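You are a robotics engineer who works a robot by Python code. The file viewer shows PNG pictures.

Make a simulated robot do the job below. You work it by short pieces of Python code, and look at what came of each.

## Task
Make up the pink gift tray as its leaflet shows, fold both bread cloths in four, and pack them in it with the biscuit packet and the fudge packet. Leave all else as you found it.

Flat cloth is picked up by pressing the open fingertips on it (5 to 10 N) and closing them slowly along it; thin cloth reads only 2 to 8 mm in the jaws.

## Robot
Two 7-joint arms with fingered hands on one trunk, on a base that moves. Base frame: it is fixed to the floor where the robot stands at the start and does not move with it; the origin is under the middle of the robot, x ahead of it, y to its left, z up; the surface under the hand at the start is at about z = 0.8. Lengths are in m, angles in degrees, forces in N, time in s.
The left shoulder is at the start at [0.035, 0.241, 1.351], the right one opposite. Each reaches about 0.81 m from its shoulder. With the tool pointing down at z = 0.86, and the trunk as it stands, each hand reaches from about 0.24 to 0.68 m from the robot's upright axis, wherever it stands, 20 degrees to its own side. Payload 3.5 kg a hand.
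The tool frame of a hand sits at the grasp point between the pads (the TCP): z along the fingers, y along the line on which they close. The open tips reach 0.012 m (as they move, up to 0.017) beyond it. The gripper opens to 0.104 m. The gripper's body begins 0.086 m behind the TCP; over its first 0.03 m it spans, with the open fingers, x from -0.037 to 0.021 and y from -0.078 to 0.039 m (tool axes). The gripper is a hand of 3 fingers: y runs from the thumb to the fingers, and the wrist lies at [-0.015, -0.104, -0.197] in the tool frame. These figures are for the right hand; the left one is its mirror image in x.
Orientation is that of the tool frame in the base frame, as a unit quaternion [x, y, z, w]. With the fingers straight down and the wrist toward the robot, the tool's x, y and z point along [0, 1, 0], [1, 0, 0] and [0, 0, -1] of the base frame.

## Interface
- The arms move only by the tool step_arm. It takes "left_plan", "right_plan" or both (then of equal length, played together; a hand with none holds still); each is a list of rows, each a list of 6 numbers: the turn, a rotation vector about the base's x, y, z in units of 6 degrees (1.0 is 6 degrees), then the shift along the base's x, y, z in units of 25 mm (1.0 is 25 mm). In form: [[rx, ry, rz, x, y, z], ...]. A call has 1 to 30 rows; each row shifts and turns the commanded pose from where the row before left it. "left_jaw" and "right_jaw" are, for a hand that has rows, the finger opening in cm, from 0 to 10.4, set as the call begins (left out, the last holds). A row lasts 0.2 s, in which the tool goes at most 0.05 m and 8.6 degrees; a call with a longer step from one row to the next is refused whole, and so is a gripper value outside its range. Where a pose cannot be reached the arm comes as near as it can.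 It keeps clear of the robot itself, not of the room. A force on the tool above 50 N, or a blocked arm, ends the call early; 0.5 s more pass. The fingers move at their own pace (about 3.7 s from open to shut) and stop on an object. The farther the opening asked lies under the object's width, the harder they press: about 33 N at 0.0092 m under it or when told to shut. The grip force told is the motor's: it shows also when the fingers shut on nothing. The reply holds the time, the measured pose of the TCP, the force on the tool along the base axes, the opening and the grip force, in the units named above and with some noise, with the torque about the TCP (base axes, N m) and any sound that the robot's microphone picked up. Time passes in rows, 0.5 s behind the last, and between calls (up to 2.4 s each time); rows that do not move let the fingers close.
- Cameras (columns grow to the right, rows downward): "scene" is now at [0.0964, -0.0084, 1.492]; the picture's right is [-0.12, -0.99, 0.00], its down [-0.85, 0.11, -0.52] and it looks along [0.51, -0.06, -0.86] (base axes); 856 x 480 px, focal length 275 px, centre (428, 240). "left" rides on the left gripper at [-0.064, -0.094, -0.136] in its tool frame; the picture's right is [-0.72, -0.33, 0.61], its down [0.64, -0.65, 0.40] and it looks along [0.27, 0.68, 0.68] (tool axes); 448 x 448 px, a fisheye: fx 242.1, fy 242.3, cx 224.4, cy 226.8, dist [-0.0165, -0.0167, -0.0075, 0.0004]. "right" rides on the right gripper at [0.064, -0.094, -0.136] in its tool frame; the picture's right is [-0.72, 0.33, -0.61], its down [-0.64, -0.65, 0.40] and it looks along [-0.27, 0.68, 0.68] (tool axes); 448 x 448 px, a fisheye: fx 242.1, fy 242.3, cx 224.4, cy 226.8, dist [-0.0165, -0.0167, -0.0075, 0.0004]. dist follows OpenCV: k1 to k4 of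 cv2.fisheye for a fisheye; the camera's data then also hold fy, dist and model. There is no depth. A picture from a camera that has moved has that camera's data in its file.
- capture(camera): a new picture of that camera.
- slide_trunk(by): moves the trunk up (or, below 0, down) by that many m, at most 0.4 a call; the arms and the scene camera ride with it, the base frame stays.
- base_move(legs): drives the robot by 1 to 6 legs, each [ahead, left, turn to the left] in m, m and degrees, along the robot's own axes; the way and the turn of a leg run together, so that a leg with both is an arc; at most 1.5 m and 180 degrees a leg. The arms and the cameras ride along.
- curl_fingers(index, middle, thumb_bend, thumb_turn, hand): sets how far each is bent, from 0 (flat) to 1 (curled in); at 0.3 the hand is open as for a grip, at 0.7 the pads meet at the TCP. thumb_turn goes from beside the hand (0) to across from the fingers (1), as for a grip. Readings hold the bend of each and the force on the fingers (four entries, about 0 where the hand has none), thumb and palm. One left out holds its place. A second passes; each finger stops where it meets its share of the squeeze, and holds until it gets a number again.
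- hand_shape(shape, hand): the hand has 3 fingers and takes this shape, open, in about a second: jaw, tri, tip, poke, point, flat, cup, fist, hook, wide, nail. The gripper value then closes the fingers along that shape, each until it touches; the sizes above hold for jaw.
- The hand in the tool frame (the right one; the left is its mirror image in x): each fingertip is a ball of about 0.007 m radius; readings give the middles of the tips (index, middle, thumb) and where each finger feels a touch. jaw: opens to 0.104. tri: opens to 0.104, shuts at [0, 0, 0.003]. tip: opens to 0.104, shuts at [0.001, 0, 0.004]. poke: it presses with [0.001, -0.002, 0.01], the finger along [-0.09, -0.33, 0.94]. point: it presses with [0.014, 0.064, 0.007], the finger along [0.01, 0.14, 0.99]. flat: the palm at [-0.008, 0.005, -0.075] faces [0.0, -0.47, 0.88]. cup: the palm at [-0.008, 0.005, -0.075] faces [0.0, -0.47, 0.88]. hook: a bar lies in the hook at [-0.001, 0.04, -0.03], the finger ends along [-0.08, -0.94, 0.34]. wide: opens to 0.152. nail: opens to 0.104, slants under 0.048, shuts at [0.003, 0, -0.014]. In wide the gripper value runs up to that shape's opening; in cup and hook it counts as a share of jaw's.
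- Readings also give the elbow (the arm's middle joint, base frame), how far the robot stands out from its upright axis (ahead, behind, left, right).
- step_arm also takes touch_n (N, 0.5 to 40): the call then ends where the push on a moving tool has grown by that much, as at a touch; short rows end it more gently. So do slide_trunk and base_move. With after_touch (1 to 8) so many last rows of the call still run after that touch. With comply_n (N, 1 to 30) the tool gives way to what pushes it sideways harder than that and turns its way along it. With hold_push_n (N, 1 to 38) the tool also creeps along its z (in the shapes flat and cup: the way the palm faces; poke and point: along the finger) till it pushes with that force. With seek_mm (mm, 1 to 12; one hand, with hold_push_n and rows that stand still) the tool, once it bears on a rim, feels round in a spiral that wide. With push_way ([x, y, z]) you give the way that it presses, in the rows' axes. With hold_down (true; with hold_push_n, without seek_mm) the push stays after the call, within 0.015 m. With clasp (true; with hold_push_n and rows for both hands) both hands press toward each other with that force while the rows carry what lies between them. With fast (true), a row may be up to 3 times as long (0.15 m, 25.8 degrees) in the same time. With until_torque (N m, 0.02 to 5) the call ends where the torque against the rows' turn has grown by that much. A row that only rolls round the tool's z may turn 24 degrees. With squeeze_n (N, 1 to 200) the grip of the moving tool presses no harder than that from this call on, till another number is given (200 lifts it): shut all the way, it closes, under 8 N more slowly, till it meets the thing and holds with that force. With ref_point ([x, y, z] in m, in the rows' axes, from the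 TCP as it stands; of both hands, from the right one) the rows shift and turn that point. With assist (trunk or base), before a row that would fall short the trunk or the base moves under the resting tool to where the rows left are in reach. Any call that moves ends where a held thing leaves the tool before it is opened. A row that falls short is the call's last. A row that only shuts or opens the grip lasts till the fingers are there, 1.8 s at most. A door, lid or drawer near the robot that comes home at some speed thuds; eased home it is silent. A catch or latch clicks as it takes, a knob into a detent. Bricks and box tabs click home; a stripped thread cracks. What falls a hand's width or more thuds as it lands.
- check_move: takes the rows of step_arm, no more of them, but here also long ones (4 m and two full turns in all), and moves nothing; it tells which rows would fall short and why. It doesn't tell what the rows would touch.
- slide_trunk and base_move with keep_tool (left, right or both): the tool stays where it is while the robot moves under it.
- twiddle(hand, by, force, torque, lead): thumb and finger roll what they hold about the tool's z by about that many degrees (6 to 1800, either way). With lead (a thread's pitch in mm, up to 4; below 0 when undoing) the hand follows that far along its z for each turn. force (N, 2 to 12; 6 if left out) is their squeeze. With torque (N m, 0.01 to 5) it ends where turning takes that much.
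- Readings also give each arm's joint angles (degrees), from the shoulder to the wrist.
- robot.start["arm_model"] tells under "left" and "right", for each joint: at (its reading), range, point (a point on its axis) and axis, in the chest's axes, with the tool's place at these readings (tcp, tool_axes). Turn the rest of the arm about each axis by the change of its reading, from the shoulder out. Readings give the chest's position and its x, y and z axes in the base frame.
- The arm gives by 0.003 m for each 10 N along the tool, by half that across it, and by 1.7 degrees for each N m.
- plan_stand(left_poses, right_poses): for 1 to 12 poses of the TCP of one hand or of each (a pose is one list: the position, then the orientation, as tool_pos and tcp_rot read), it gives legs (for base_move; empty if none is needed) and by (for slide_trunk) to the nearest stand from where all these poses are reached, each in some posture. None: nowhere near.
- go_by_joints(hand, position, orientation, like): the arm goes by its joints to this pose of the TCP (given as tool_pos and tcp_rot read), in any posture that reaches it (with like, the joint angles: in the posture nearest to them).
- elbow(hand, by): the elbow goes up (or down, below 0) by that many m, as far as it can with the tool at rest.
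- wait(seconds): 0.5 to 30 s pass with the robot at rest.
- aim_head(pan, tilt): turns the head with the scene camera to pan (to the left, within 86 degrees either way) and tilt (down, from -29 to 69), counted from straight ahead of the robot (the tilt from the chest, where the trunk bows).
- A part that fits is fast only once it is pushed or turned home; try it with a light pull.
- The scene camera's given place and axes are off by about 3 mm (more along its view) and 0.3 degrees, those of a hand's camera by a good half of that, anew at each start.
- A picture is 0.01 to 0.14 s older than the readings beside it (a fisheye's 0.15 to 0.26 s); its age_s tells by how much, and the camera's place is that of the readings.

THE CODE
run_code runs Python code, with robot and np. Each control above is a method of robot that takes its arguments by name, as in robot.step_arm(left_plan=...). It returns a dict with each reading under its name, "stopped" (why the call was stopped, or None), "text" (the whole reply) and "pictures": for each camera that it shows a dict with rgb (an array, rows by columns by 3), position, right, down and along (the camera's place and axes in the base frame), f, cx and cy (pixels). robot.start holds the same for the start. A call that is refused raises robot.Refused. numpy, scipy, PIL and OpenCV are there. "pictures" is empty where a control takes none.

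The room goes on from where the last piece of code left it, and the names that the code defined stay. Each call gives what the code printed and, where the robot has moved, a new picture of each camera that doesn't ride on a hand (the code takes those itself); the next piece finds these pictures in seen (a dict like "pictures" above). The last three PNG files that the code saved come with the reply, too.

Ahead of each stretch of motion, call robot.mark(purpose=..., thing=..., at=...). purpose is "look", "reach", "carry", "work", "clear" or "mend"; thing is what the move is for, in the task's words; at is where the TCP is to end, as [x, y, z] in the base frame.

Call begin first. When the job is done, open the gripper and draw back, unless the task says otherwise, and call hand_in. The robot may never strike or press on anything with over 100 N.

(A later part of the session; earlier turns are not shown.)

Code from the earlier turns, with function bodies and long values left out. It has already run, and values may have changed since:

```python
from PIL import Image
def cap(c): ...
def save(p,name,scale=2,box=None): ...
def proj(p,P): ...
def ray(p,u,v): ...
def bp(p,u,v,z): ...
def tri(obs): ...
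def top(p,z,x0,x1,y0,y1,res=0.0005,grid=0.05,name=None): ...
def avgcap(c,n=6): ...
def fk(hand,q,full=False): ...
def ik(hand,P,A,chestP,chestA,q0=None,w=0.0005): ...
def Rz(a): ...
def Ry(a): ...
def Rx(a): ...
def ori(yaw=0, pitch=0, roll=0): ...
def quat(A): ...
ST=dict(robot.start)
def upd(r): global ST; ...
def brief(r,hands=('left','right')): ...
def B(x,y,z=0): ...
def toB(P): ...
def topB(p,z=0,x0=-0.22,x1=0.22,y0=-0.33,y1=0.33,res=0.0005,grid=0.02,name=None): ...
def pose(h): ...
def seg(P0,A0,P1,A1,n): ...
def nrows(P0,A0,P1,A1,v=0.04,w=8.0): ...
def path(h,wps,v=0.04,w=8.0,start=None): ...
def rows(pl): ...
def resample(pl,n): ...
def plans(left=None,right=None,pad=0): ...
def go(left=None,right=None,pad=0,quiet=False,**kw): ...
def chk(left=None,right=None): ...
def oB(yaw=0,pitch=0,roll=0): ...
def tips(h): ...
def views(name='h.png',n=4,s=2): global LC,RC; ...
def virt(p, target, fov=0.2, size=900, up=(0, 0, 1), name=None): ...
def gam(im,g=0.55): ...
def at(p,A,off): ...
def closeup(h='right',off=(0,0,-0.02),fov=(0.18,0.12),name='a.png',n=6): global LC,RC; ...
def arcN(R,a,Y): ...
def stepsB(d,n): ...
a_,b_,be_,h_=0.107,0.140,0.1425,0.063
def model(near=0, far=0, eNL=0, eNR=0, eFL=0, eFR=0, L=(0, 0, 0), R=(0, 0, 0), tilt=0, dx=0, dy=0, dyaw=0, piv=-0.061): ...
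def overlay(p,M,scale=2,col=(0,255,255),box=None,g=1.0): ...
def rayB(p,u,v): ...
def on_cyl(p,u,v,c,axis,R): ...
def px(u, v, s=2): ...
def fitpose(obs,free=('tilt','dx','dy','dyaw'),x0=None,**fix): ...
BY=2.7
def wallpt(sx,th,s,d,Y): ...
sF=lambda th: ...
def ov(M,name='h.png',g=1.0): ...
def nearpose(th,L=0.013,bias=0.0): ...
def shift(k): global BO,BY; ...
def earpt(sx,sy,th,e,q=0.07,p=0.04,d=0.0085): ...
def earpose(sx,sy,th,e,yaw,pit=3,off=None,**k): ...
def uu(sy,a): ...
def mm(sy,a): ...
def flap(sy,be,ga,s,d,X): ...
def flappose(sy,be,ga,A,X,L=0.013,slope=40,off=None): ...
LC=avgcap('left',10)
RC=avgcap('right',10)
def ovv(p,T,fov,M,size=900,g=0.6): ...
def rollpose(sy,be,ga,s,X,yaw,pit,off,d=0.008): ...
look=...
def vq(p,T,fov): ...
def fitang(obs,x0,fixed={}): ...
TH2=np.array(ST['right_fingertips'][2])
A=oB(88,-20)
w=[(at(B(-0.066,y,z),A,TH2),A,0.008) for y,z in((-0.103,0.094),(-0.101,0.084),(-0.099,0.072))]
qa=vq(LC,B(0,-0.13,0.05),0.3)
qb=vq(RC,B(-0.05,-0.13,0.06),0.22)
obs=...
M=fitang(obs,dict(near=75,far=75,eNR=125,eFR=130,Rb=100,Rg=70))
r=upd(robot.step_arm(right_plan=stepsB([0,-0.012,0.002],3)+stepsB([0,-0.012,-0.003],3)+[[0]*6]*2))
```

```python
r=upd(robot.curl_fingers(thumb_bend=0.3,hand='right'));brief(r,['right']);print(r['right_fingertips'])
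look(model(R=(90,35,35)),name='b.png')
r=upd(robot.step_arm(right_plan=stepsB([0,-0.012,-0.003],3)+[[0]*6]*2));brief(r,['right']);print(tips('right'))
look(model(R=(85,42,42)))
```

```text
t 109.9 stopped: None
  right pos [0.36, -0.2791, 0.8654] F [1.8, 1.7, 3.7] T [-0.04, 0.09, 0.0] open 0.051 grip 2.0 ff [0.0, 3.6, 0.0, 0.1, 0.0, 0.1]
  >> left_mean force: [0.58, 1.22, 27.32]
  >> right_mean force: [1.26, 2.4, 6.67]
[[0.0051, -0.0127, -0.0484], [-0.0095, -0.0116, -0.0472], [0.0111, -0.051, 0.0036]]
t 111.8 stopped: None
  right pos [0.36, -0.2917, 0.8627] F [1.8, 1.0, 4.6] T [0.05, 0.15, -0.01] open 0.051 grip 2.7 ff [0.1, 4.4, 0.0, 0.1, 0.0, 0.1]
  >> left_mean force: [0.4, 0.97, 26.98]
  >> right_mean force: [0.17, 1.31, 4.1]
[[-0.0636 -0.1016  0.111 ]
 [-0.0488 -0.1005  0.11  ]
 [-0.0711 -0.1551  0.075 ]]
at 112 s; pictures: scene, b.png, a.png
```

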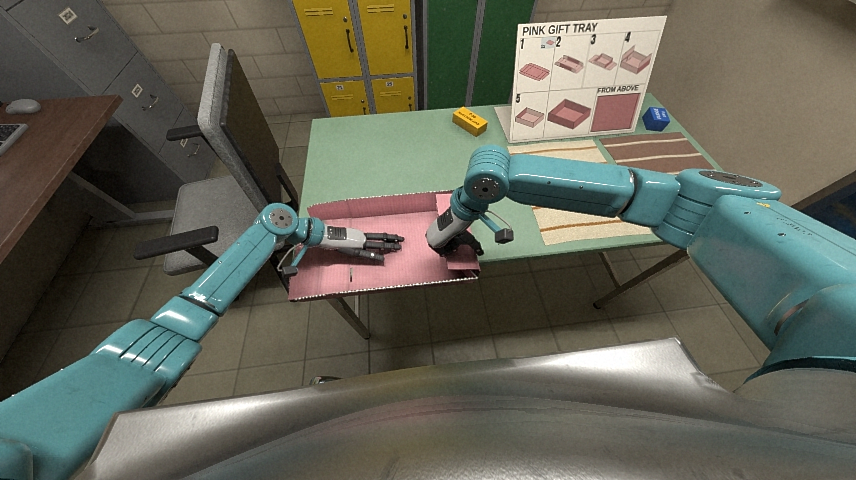

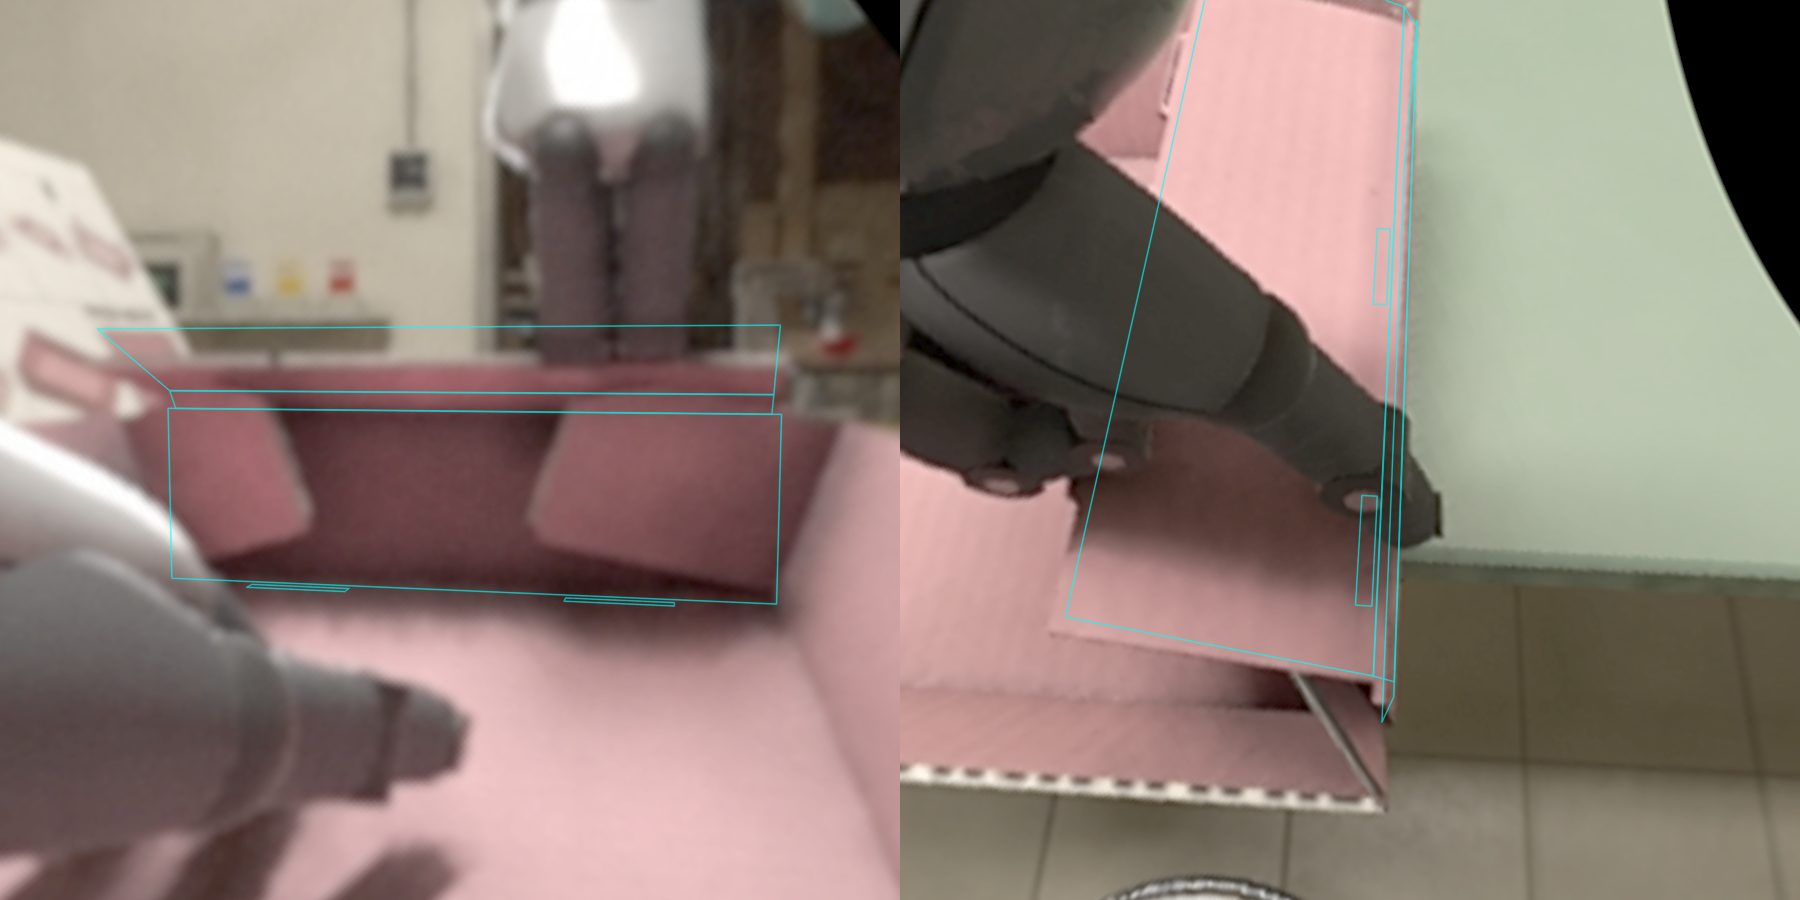

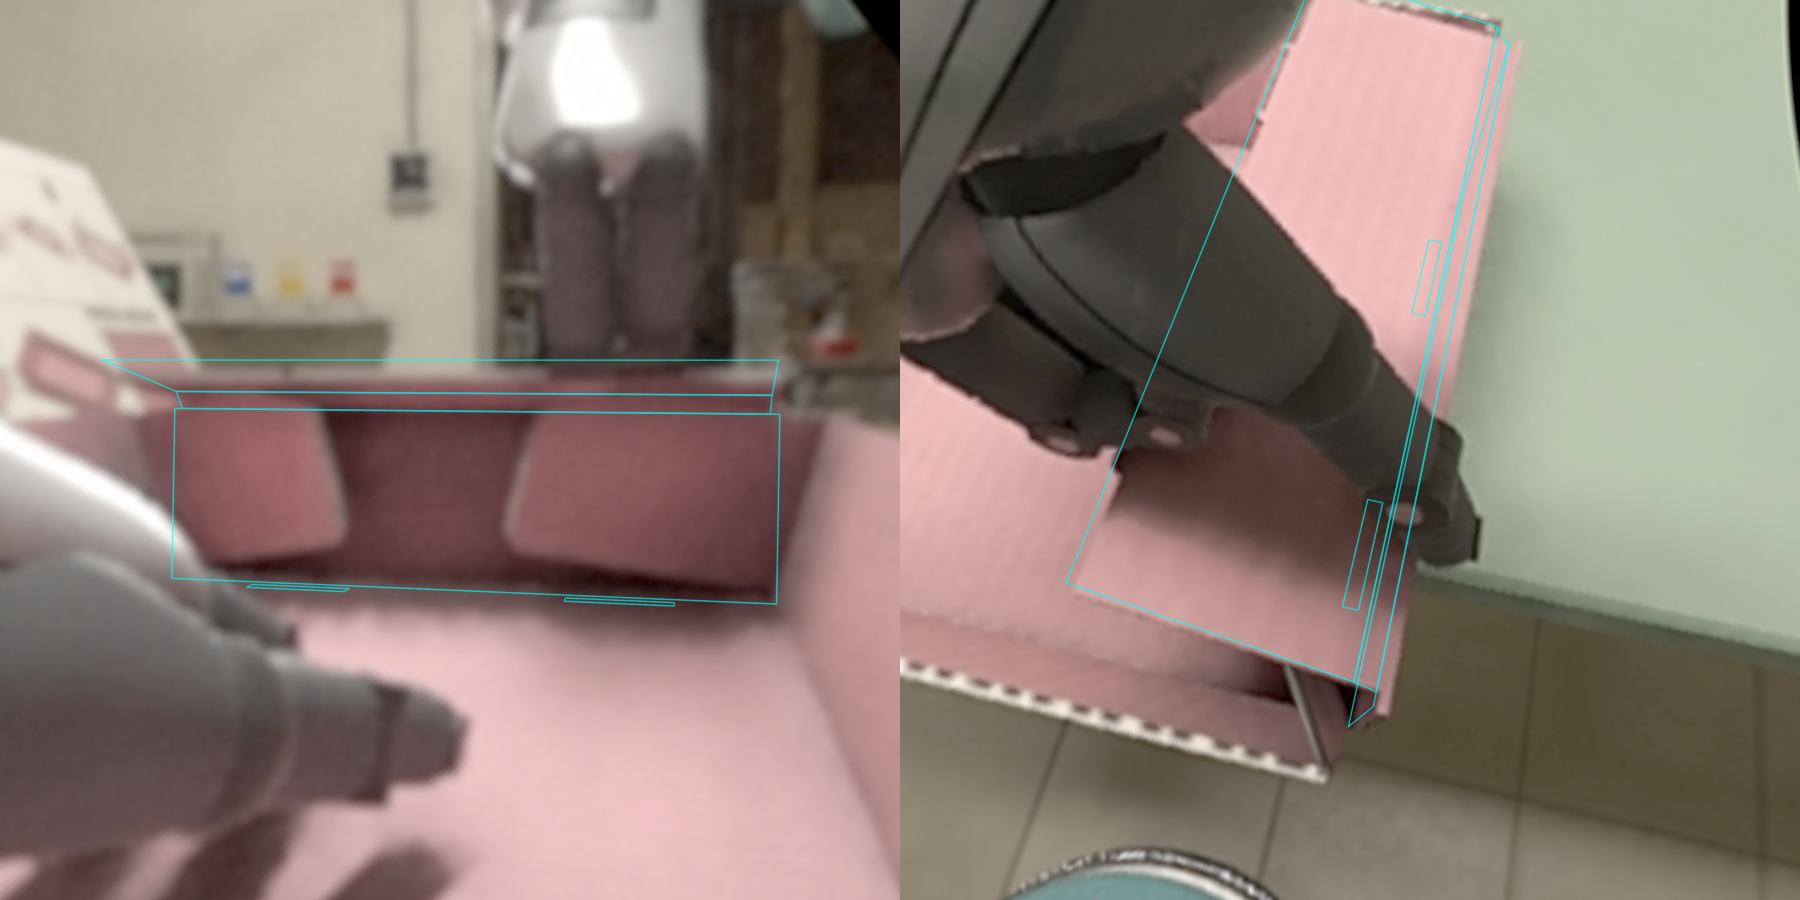

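```python
r=upd(robot.step_arm(right_plan=stepsB([0,-0.011,-0.006],2)+stepsB([0,-0.002,-0.011],3)+[[0]*6]*2));brief(r,['right']);print(tips('right'),r['right_fingertips'])
look(model(R=(72,58,58)))
```

```text
t 113.6 stopped: None
  right pos [0.3618, -0.3056, 0.8487] F [1.0, -2.5, 15.0] T [-0.37, 0.09, 0.38] open 0.0519 grip 8.2 ff [0.0, 7.2, 0.1, 0.0, 10.4, 0.0]
  >> left_mean force: [0.52, 1.41, 26.47]
  >> right_mean force: [1.09, -1.4, 13.46]
[[-0.0627 -0.1152  0.0969]
 [-0.0494 -0.1144  0.1025]
 [-0.0735 -0.1705  0.0638]] [[0.0051, -0.0127, -0.0484], [-0.0082, -0.0136, -0.0539], [0.0149, -0.0533, 0.0019]]
at 114 s; pictures: scene, a.png
```

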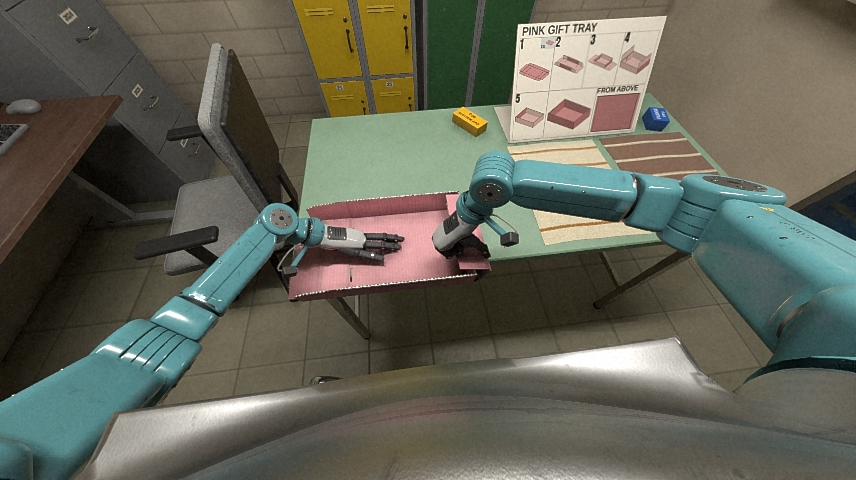

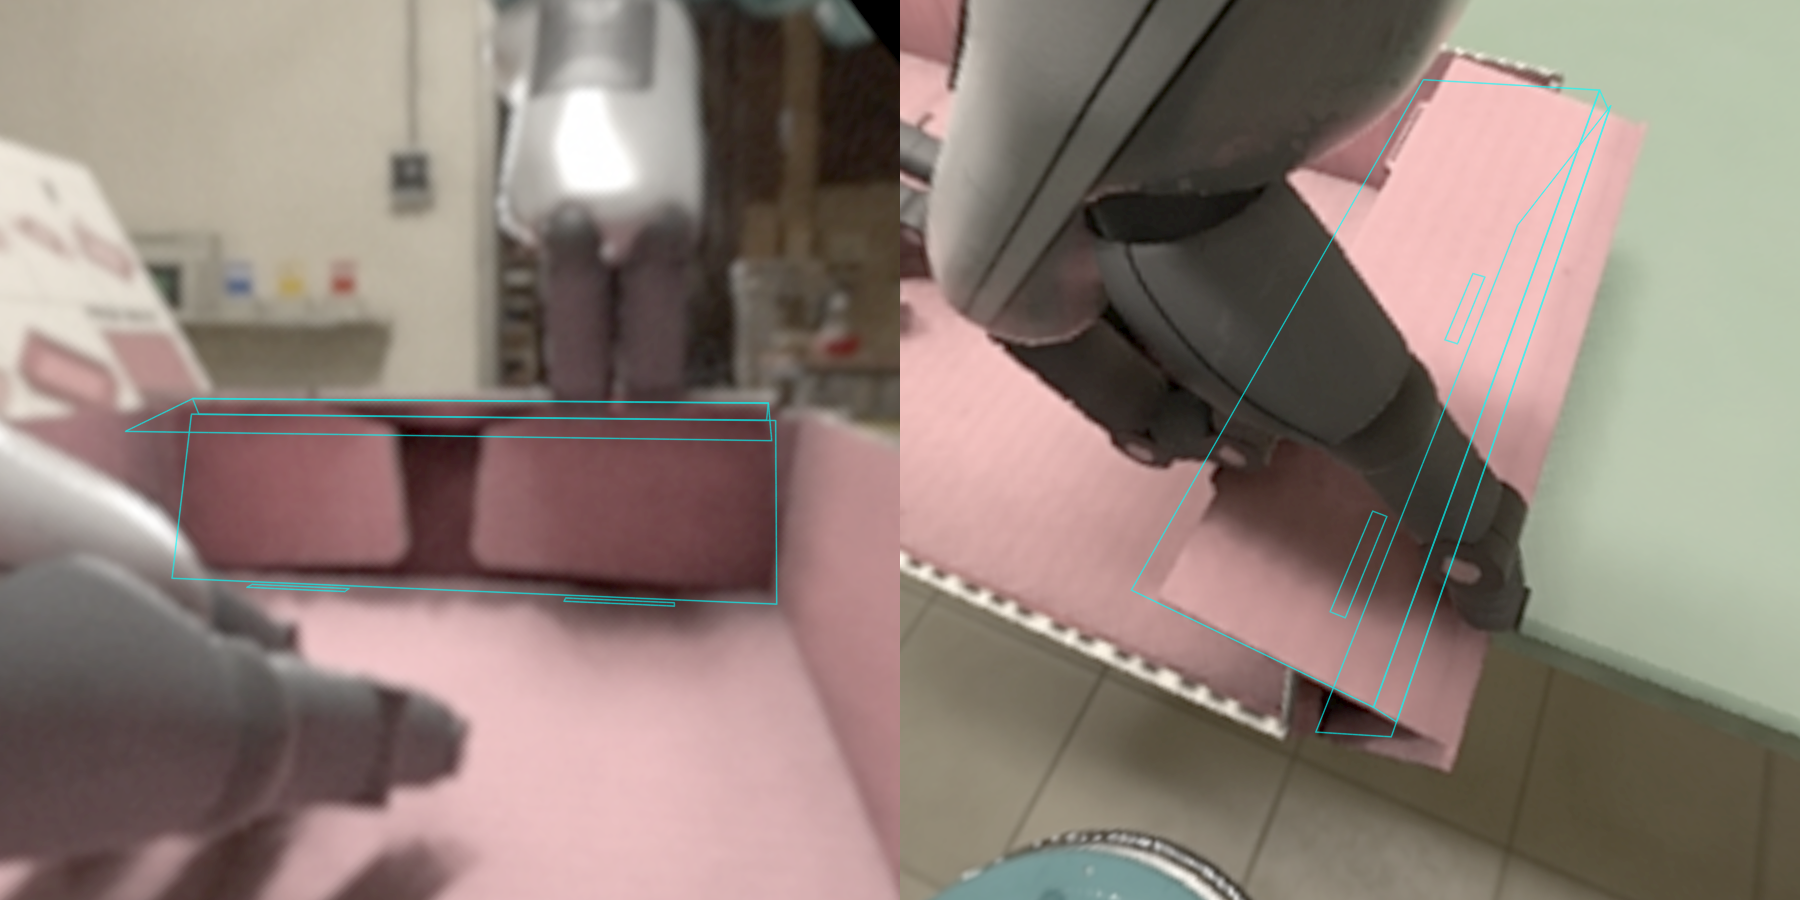

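```python
TT=np.array([0.008,-0.055,0.002])
def thumbpose(X,Y,z,pit,yaw=90,off=None):
    A=oB(yaw,pit);return at(B(X,Y,z),A,TT if off is None else off),A
w=[thumbpose(-0.070,-0.184,0.074,-8,89)+(0.012,),thumbpose(-0.055,-0.203,0.060,12)+(0.02,),thumbpose(-0.03,-0.200,0.040,36)+(0.02,),thumbpose(-0.01,-0.184,0.033,54)+(0.02,),
   thumbpose(-0.005,-0.170,0.042,55)+(0.01,),thumbpose(-0.005,-0.155,0.048,55)+(0.01,)]
pr=path('right',w)
r=robot.check_move(**plans(None,pr));print(r['text'].split('\n')[0],len(pr))
if 'every row' in r['text']:
    robot.mark(purpose='work',thing='pink gift tray: hold the right end wall upright',at=w[-1][0].tolist())
    r=go(None,pr);print(tips('right'),r['right_fingertips'],r['right_elbow'])
    look(model(R=(85,28,28)),name='b.png')
```

```text
every row is in reach 16
t 115.2 stopped: stopped in row 6 (right hand): the held thing left the tool; the commanded pose is now the measured one
  right pos [0.3734, -0.3348, 0.8701] F [-0.2, 0.3, 0.9] T [0.08, -0.08, -0.08] open 0.0551 grip 0.6 ff [0.1, 1.9, 0.0, 0.0, 0.0, 0.0]
[[-0.0519 -0.1748  0.1122]
 [-0.0378 -0.1761  0.1158]
 [-0.08   -0.2024  0.0558]] [[0.0051, -0.0127, -0.0484], [-0.009, -0.013, -0.0524], [0.0326, -0.0539, -0.0007]] [0.192, -0.66, 1.099]
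at 115 s; pictures: scene, b.png
```

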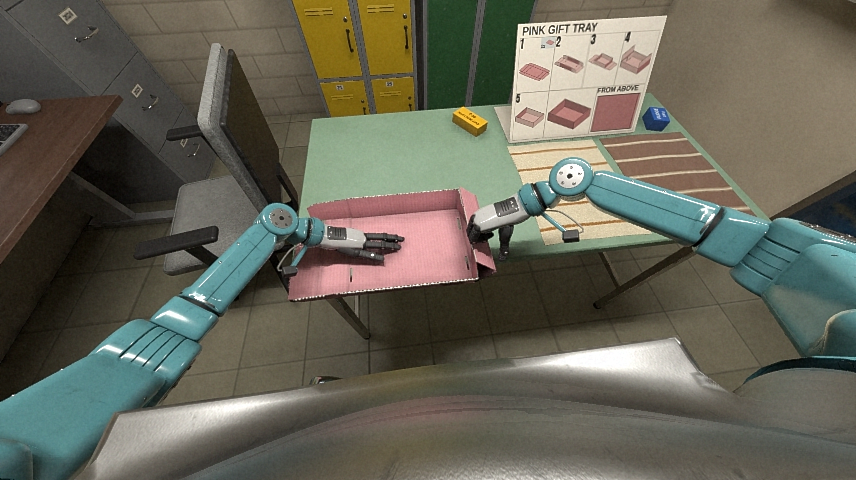

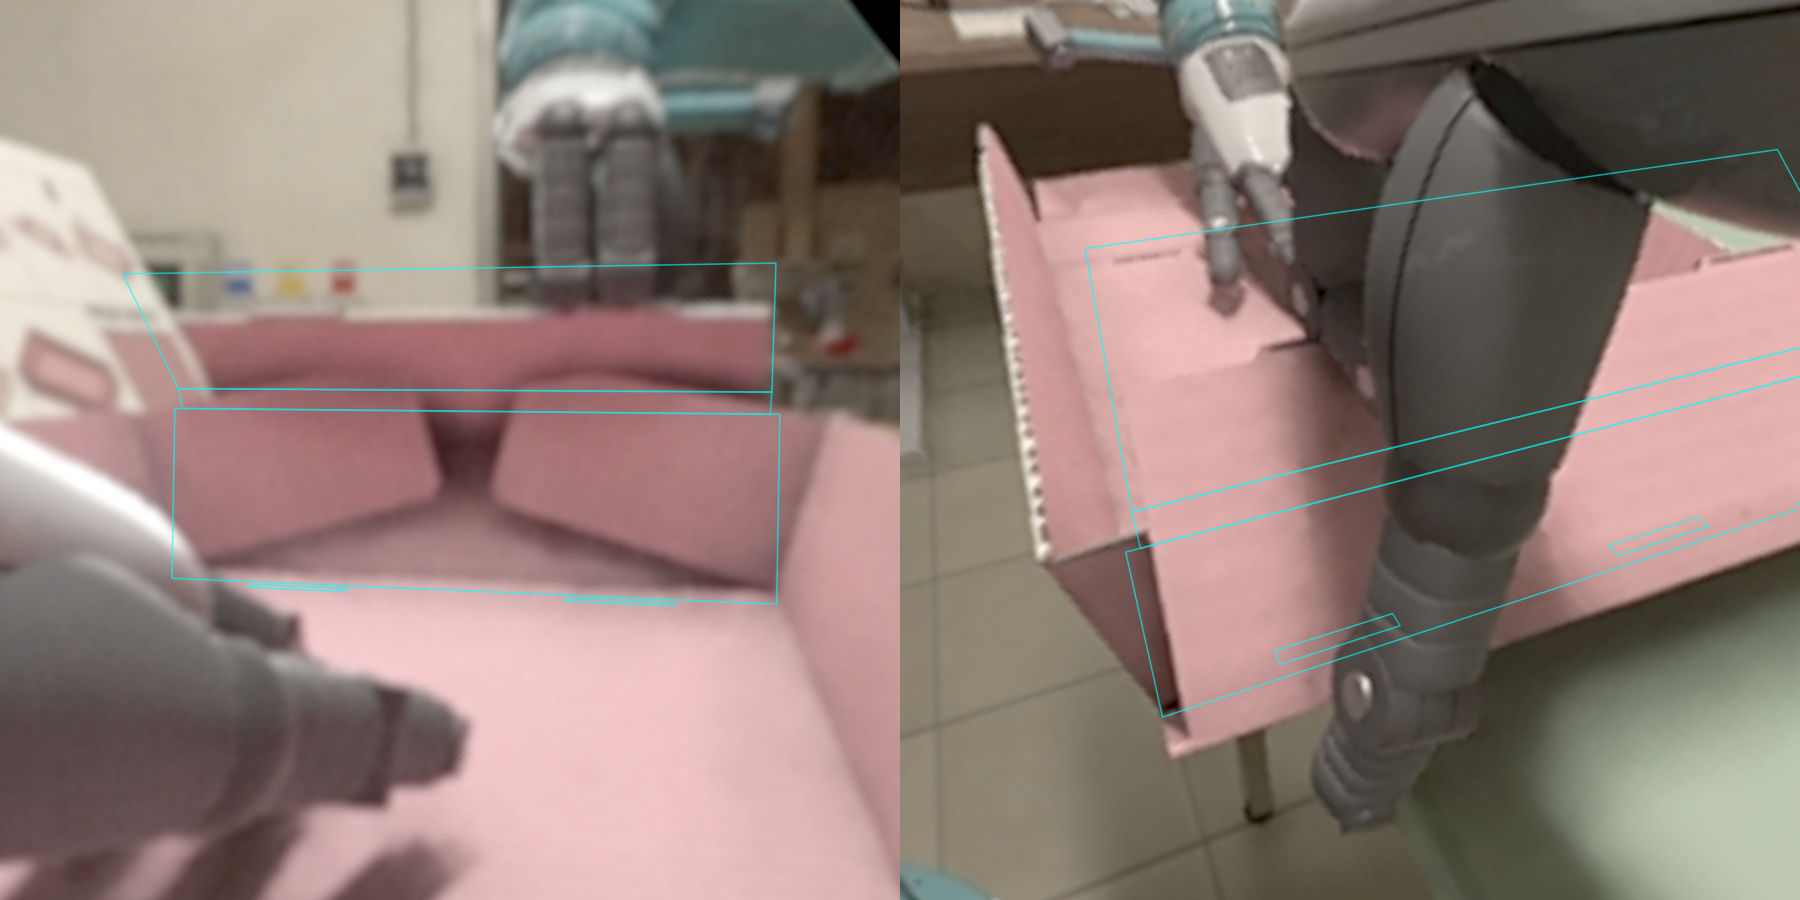

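```python
robot.mark(purpose='reach',thing='pink gift tray: right end wall',at=B(-0.02,-0.207,0.10).tolist())
pr=path('right',[(B(-0.035,-0.19,0.088),oB(90,36),0.02),(B(-0.015,-0.208,0.10),oB(90,58),0.02)])
r=go(None,pr)
r=upd(robot.hand_shape(shape='jaw',hand='right'));print(r['right_fingertips'],r['right_opening'])
look(model(R=(50,28,28)),name='b.png');
S=avgcap('scene',4);save(S,'c.png',4,(380,140,620,320))
```

```text
t 117.0 stopped: None
  right pos [0.4085, -0.3902, 0.9015] F [-0.8, 0.2, -0.7] T [0.14, -0.01, -0.13] open 0.0568 grip 0.1 ff [0.0, 0.0, 0.0, 0.0, 0.1, 0.0]
[[0.0059, 0.0551, 0.004], [-0.0115, 0.0524, 0.0044], [0.0013, -0.0601, 0.0028]] 0.0998
at 118 s; pictures: scene, b.png, c.png
```

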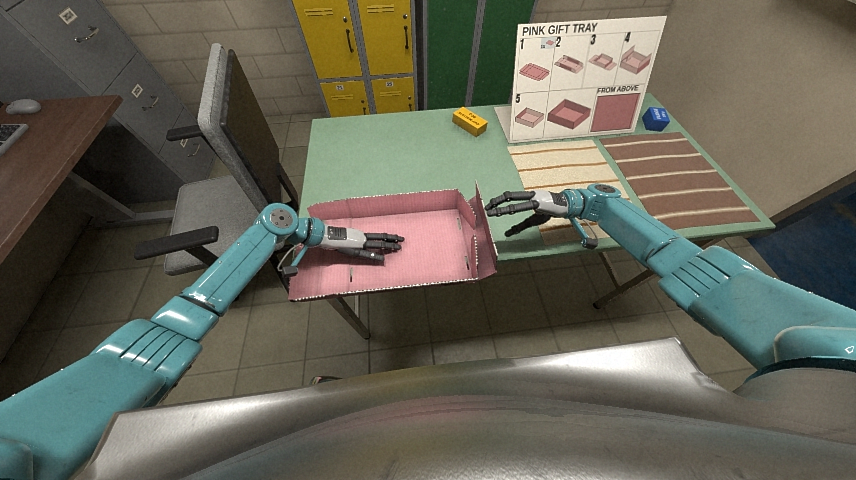

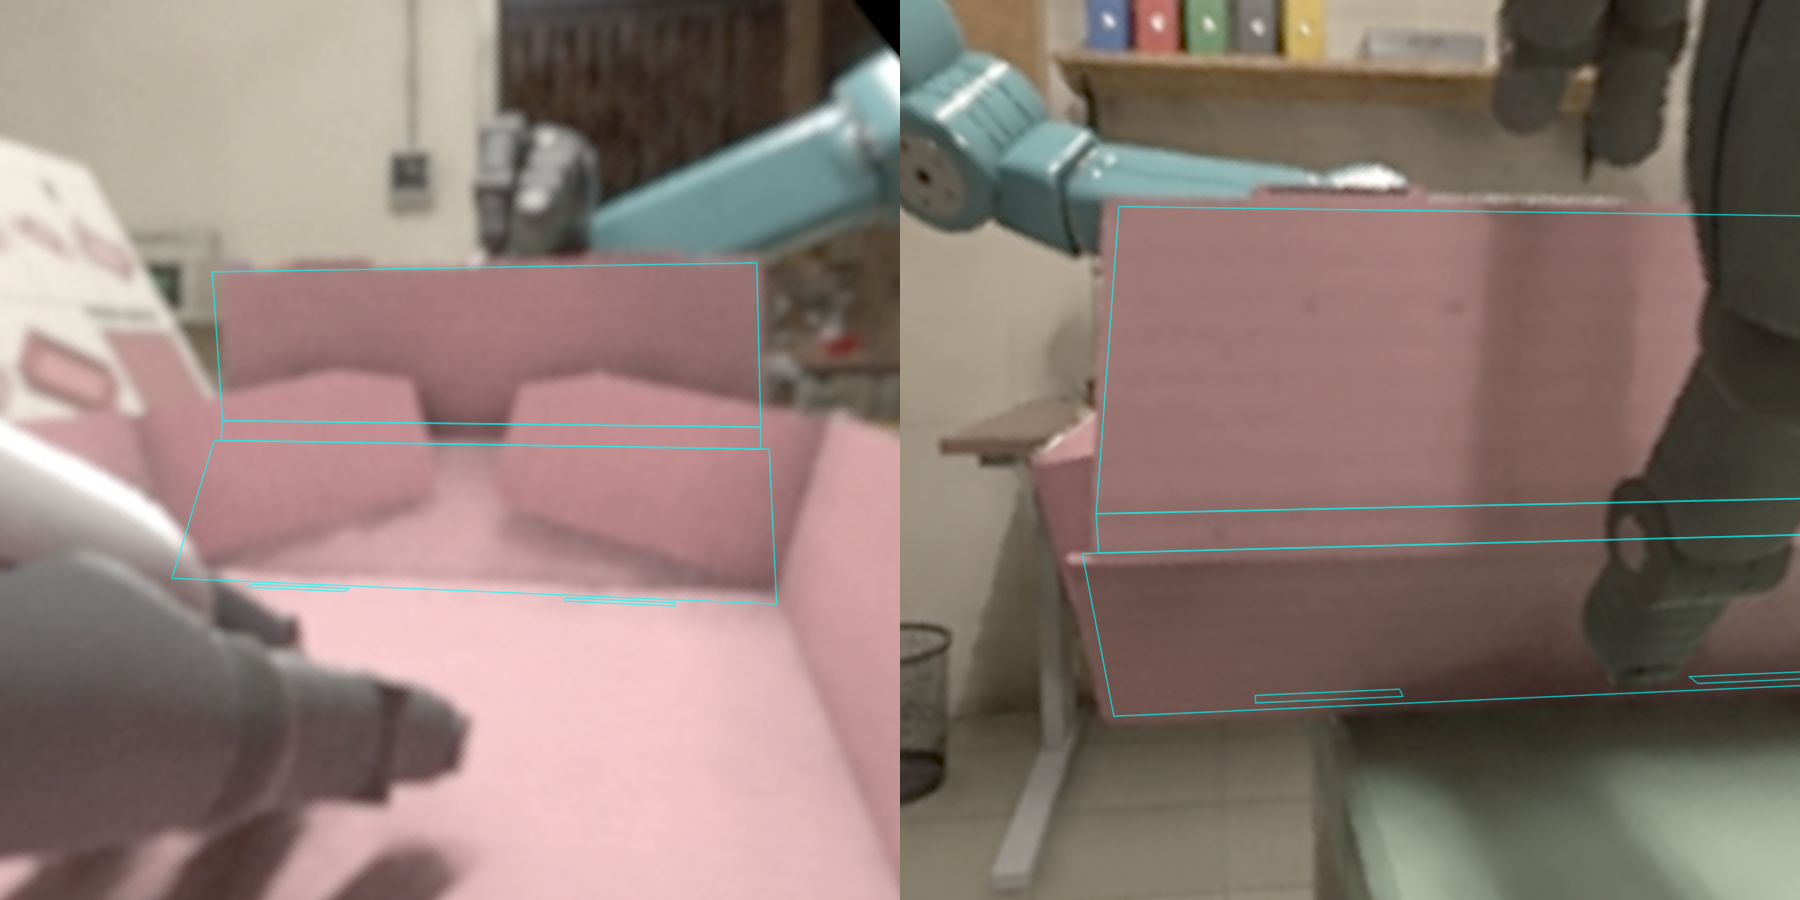

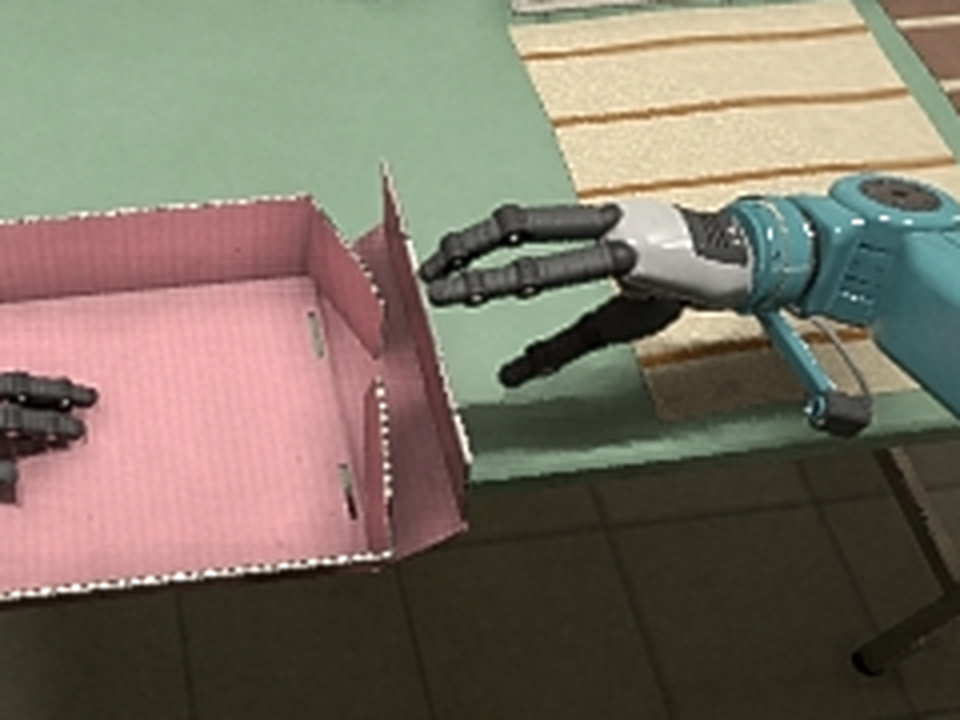

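```python
def outerball(sy,be,r,X,d=0.008): return B(*(np.array([X,sy*be_,0])+r*uu(sy,be)+d*mm(sy,be)))
def jawpose(pt,pit,half,yaw=90):
    A=oB(yaw,pit);return at(pt,A,np.array([0,-half,0.003])),A
Xp=-0.005
w=[jawpose(B(Xp,-0.205,0.042),60,0.0596)+(0.025,)]+[jawpose(outerball(-1,b,0.05,Xp),60,0.0596)+(0.014,) for b in (45,58,72,86)]
pr=path('right',w)
r=robot.check_move(**plans(None,pr));print(r['text'].split('\n')[0],len(pr))
if 'every row' in r['text']:
    robot.mark(purpose='work',thing='pink gift tray: roll the right inner wall over',at=B(Xp,-0.135,0.02).tolist())
    r=go(None,pr,right_jaw=10.4);print(tips('right'))
    look(model(R=(85,52,3)),name='b.png')
    pt=outerball(-1,86,0.05,Xp)
    pl_=[pose('right')]+[jawpose(pt,60-1.2*k,max(0.033,0.0596-0.0028*k)) for k in range(1,11)]+[jawpose(pt,48-6*k,0.033) for k in range(1,7)]
    r=go(None,pl_,right_jaw=5.0);print(tips('right'))
    look(model(R=(86,95,8)))
```

```text
every row is in reach 8
t 119.8 stopped: None
  right pos [0.4144, -0.3104, 0.9044] F [-0.4, -2.1, -2.2] T [0.05, -0.03, -0.15] open 0.1041 grip 0.0 ff [0.0, 0.0, 0.0, 0.0, 2.0, 0.0]
[[-0.0113 -0.0956  0.1527]
 [ 0.0057 -0.0938  0.1517]
 [-0.0053 -0.1587  0.0483]]
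t 123.7 stopped: None
  right pos [0.4146, -0.3051, 0.8591] F [0.0, -2.2, -0.2] T [0.12, 0.02, -0.2] open 0.0554 grip 24.0 ff [14.5, 0.8, 0.0, 0.1, 19.0, 0.0]
[[-0.0097 -0.0955  0.0604]
 [ 0.0075 -0.1004  0.0611]
 [-0.0045 -0.1629  0.0455]]
at 124 s; pictures: scene, b.png, a.png
```

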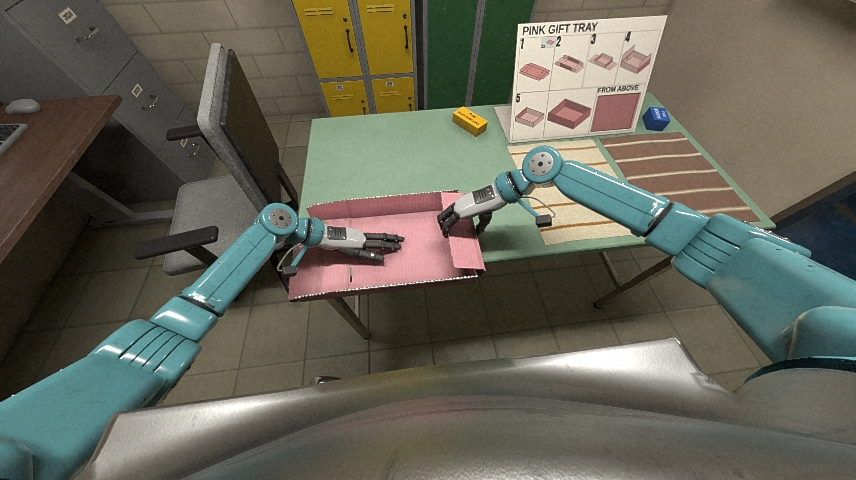

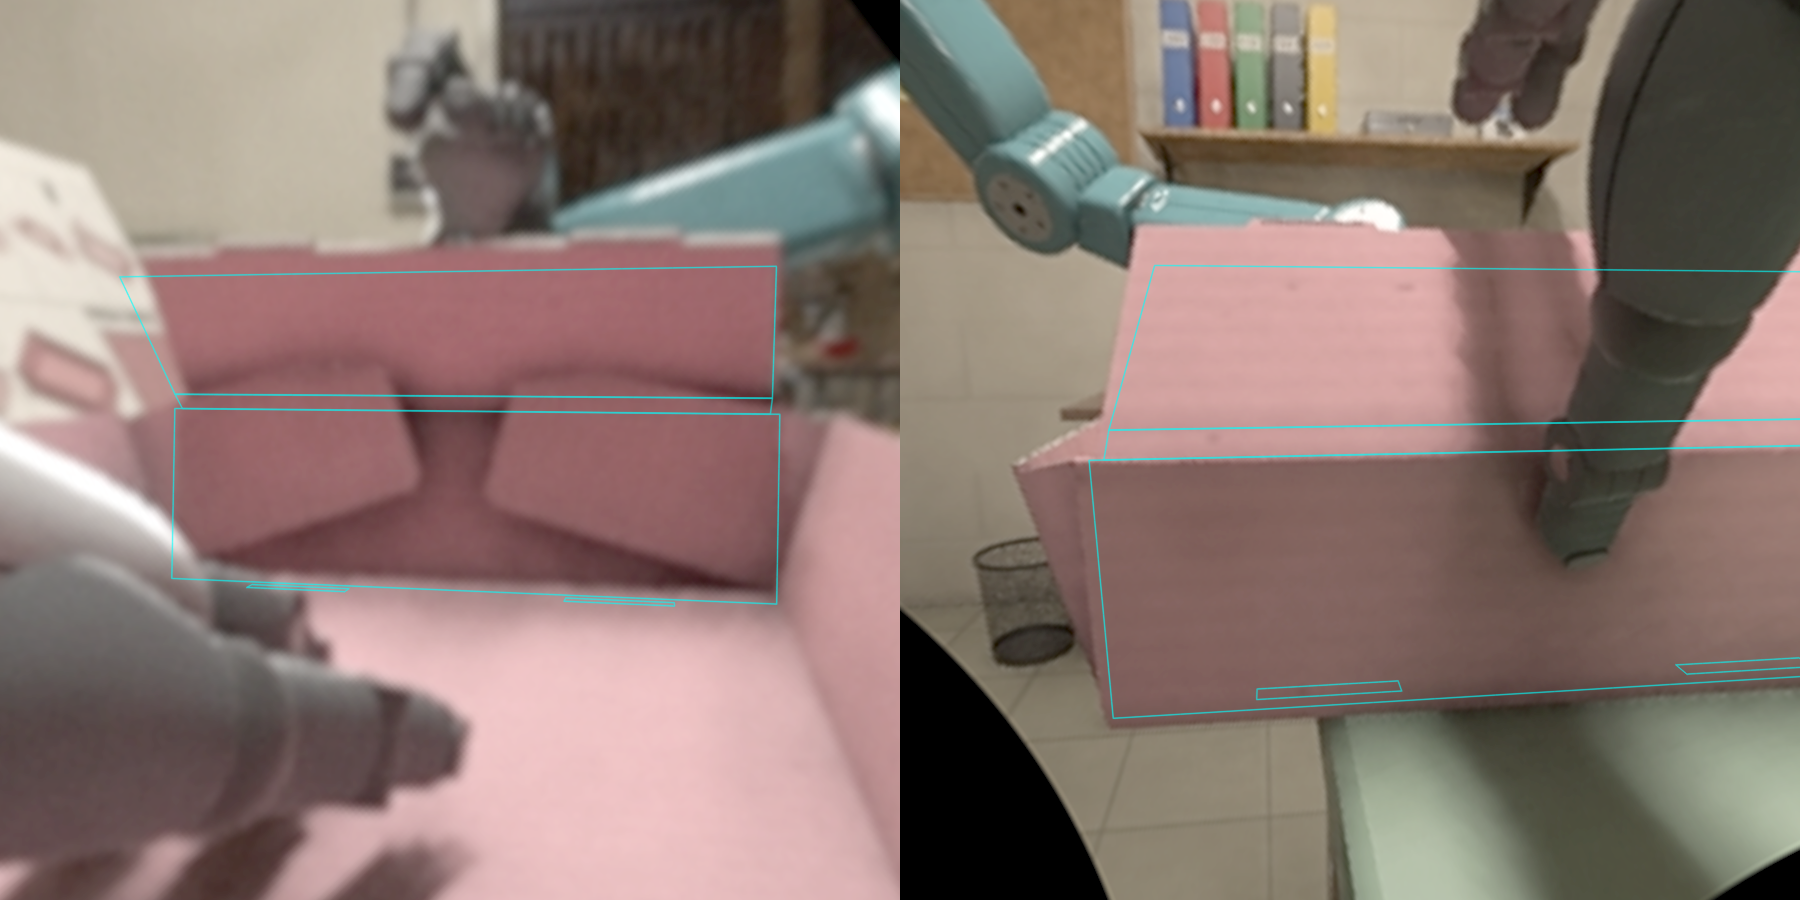

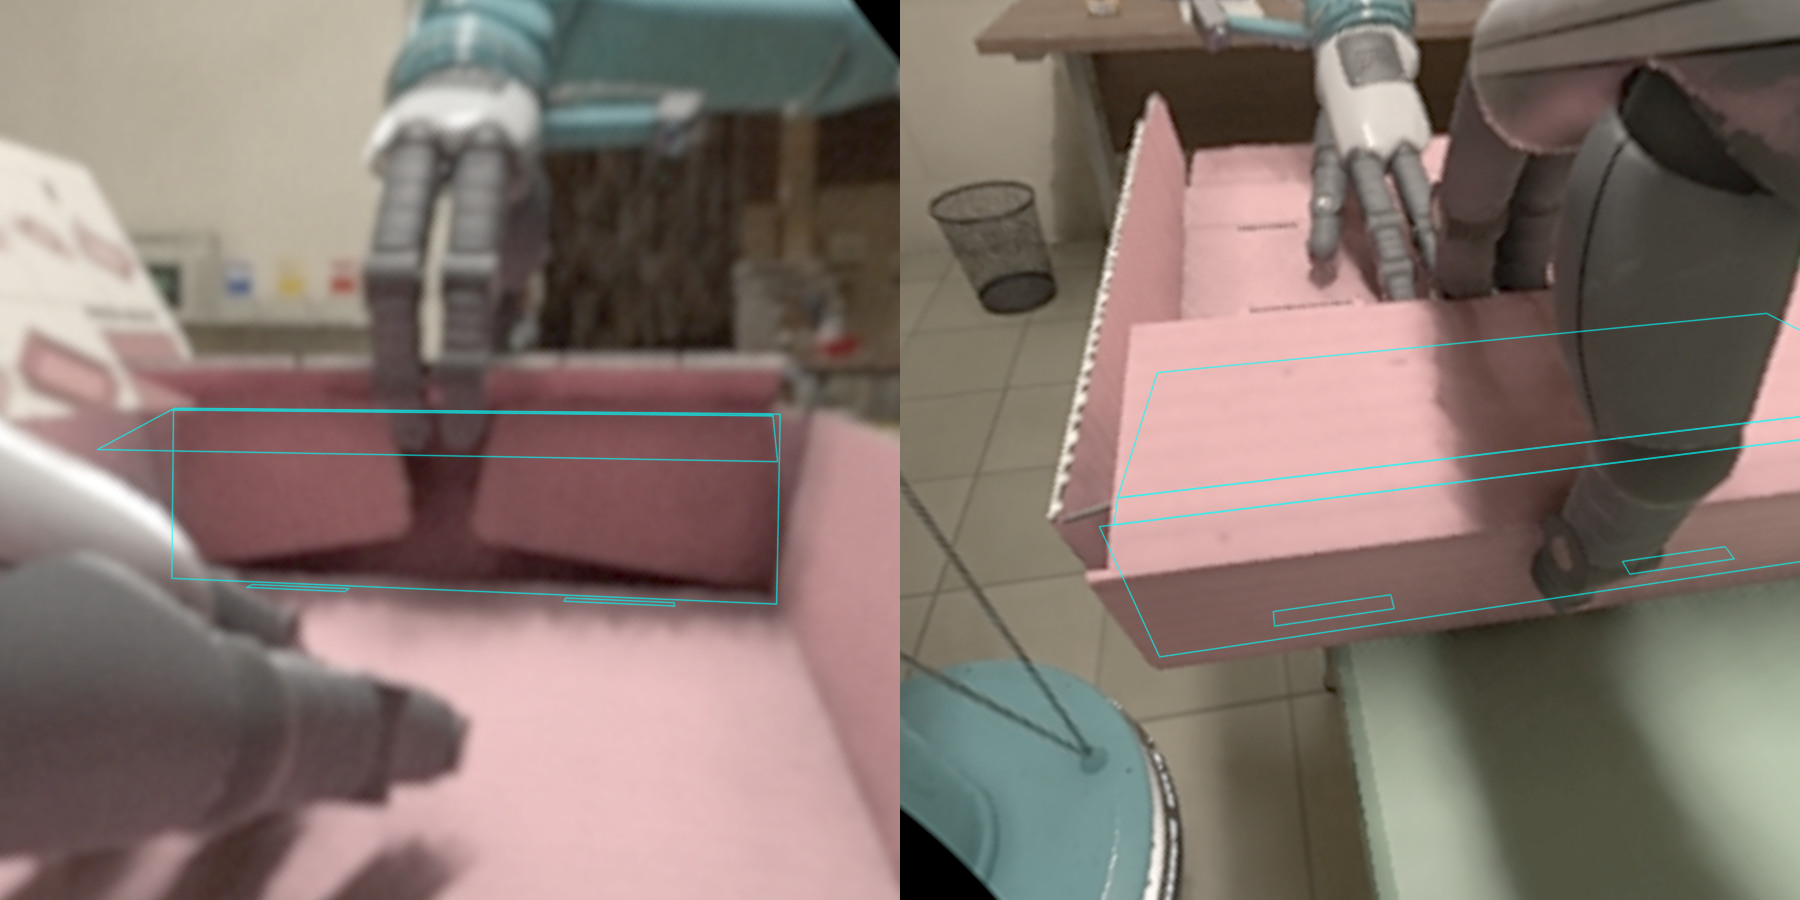

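```python
robot.mark(purpose='mend',thing='pink gift tray: right inner wall',at=B(Xp,-0.13,0.095).tolist())
pt=outerball(-1,88,0.05,Xp,d=0.004)
p0=outerball(-1,86,0.05,Xp)
pl_=[pose('right')]+[jawpose(p0+(pt-p0)*k/10,[14,17,22,28,35,42,49,56,62,66][k-1],min(0.050,0.033+0.0028*k)) for k in range(1,11)]
r=robot.check_move(**plans(None,pl_));print(r['text'].split('\n')[0])
r=go(None,pl_,right_jaw=8.6);print(tips('right'))
if r['stopped']: print('stopped at pitch',np.degrees(np.arccos(-pose('right')[1][2,2])))
look(model(R=(87,48,2)),name='b.png')
```

```text
every row is in reach
t 126.2 stopped: None
  right pos [0.414, -0.313, 0.8994] F [-0.6, -1.8, -2.0] T [0.04, 0.02, -0.13] open 0.0847 grip 0.1 ff [0.0, 0.1, 0.0, 0.0, 2.2, 0.1]
[[-0.0116 -0.1064  0.1419]
 [ 0.0055 -0.1067  0.1423]
 [-0.0055 -0.1518  0.0469]]
at 126 s; pictures: scene, b.png
```

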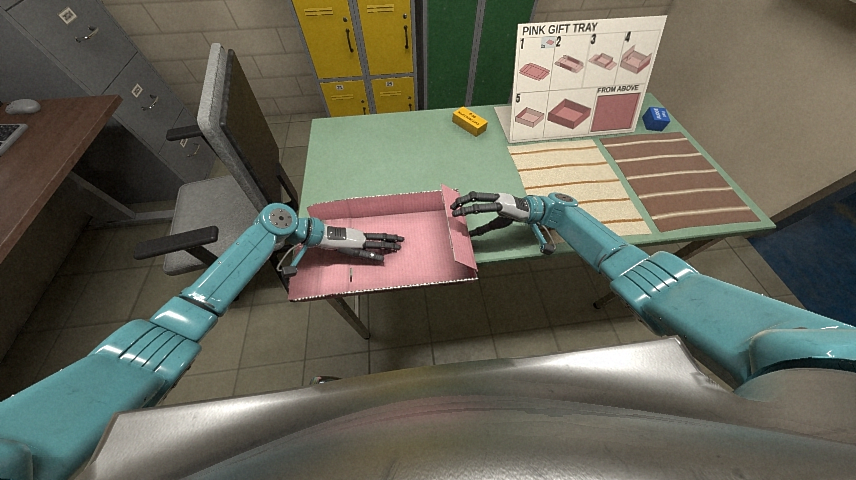

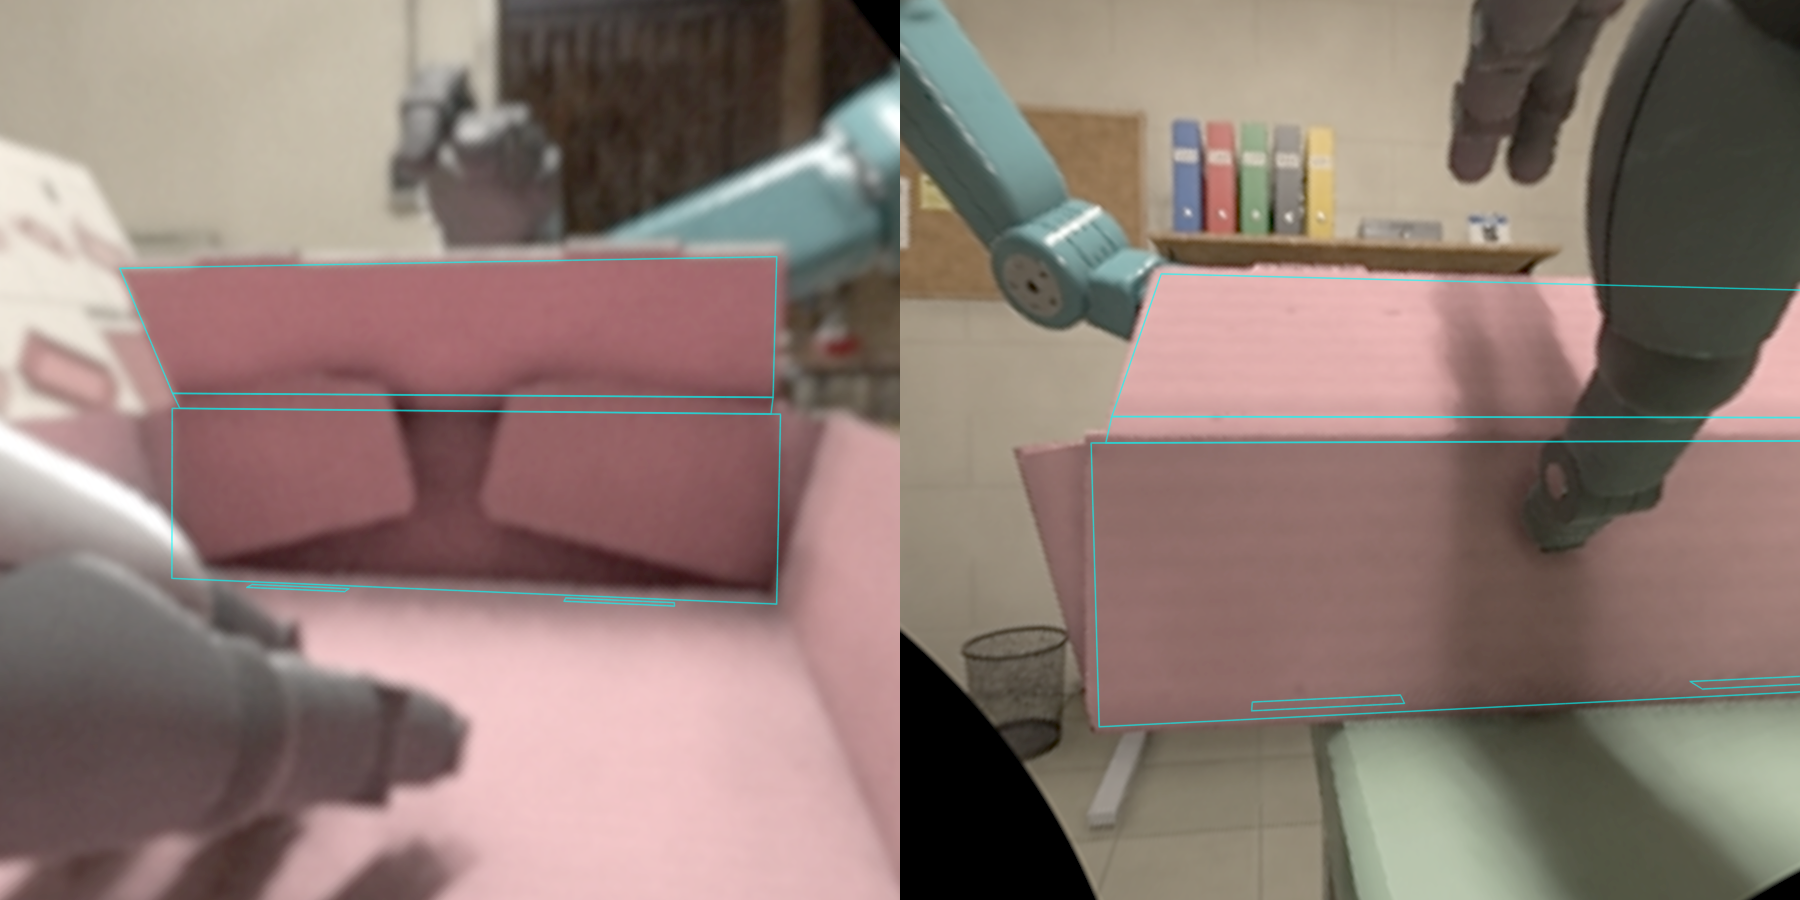

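```python
robot.mark(purpose='work',thing='pink gift tray: roll the right inner wall over',at=B(Xp,-0.135,0.02).tolist())
pt=outerball(-1,88,0.05,Xp,d=0.005)
pl_=[pose('right')]+[jawpose(pt,66-1.1*k,max(0.028,0.050-0.0028*k)) for k in range(1,9)]+[jawpose(pt,57-6*k,0.028) for k in range(1,8)]
r=go(None,pl_,right_jaw=4.1);print(tips('right'))
look(model(R=(87,98,3)))
```

```text
t 129.7 stopped: None
  right pos [0.4154, -0.3098, 0.867] F [-2.1, -10.1, 12.1] T [-0.82, 0.03, -0.14] open 0.0621 grip 0.0 ff [0.0, 0.0, 0.0, 0.1, 15.7, 0.1]
[[-0.0101 -0.1003  0.0681]
 [ 0.0075 -0.0993  0.0677]
 [-0.0045 -0.1862  0.0512]]
at 132 s; pictures: scene, a.png
```

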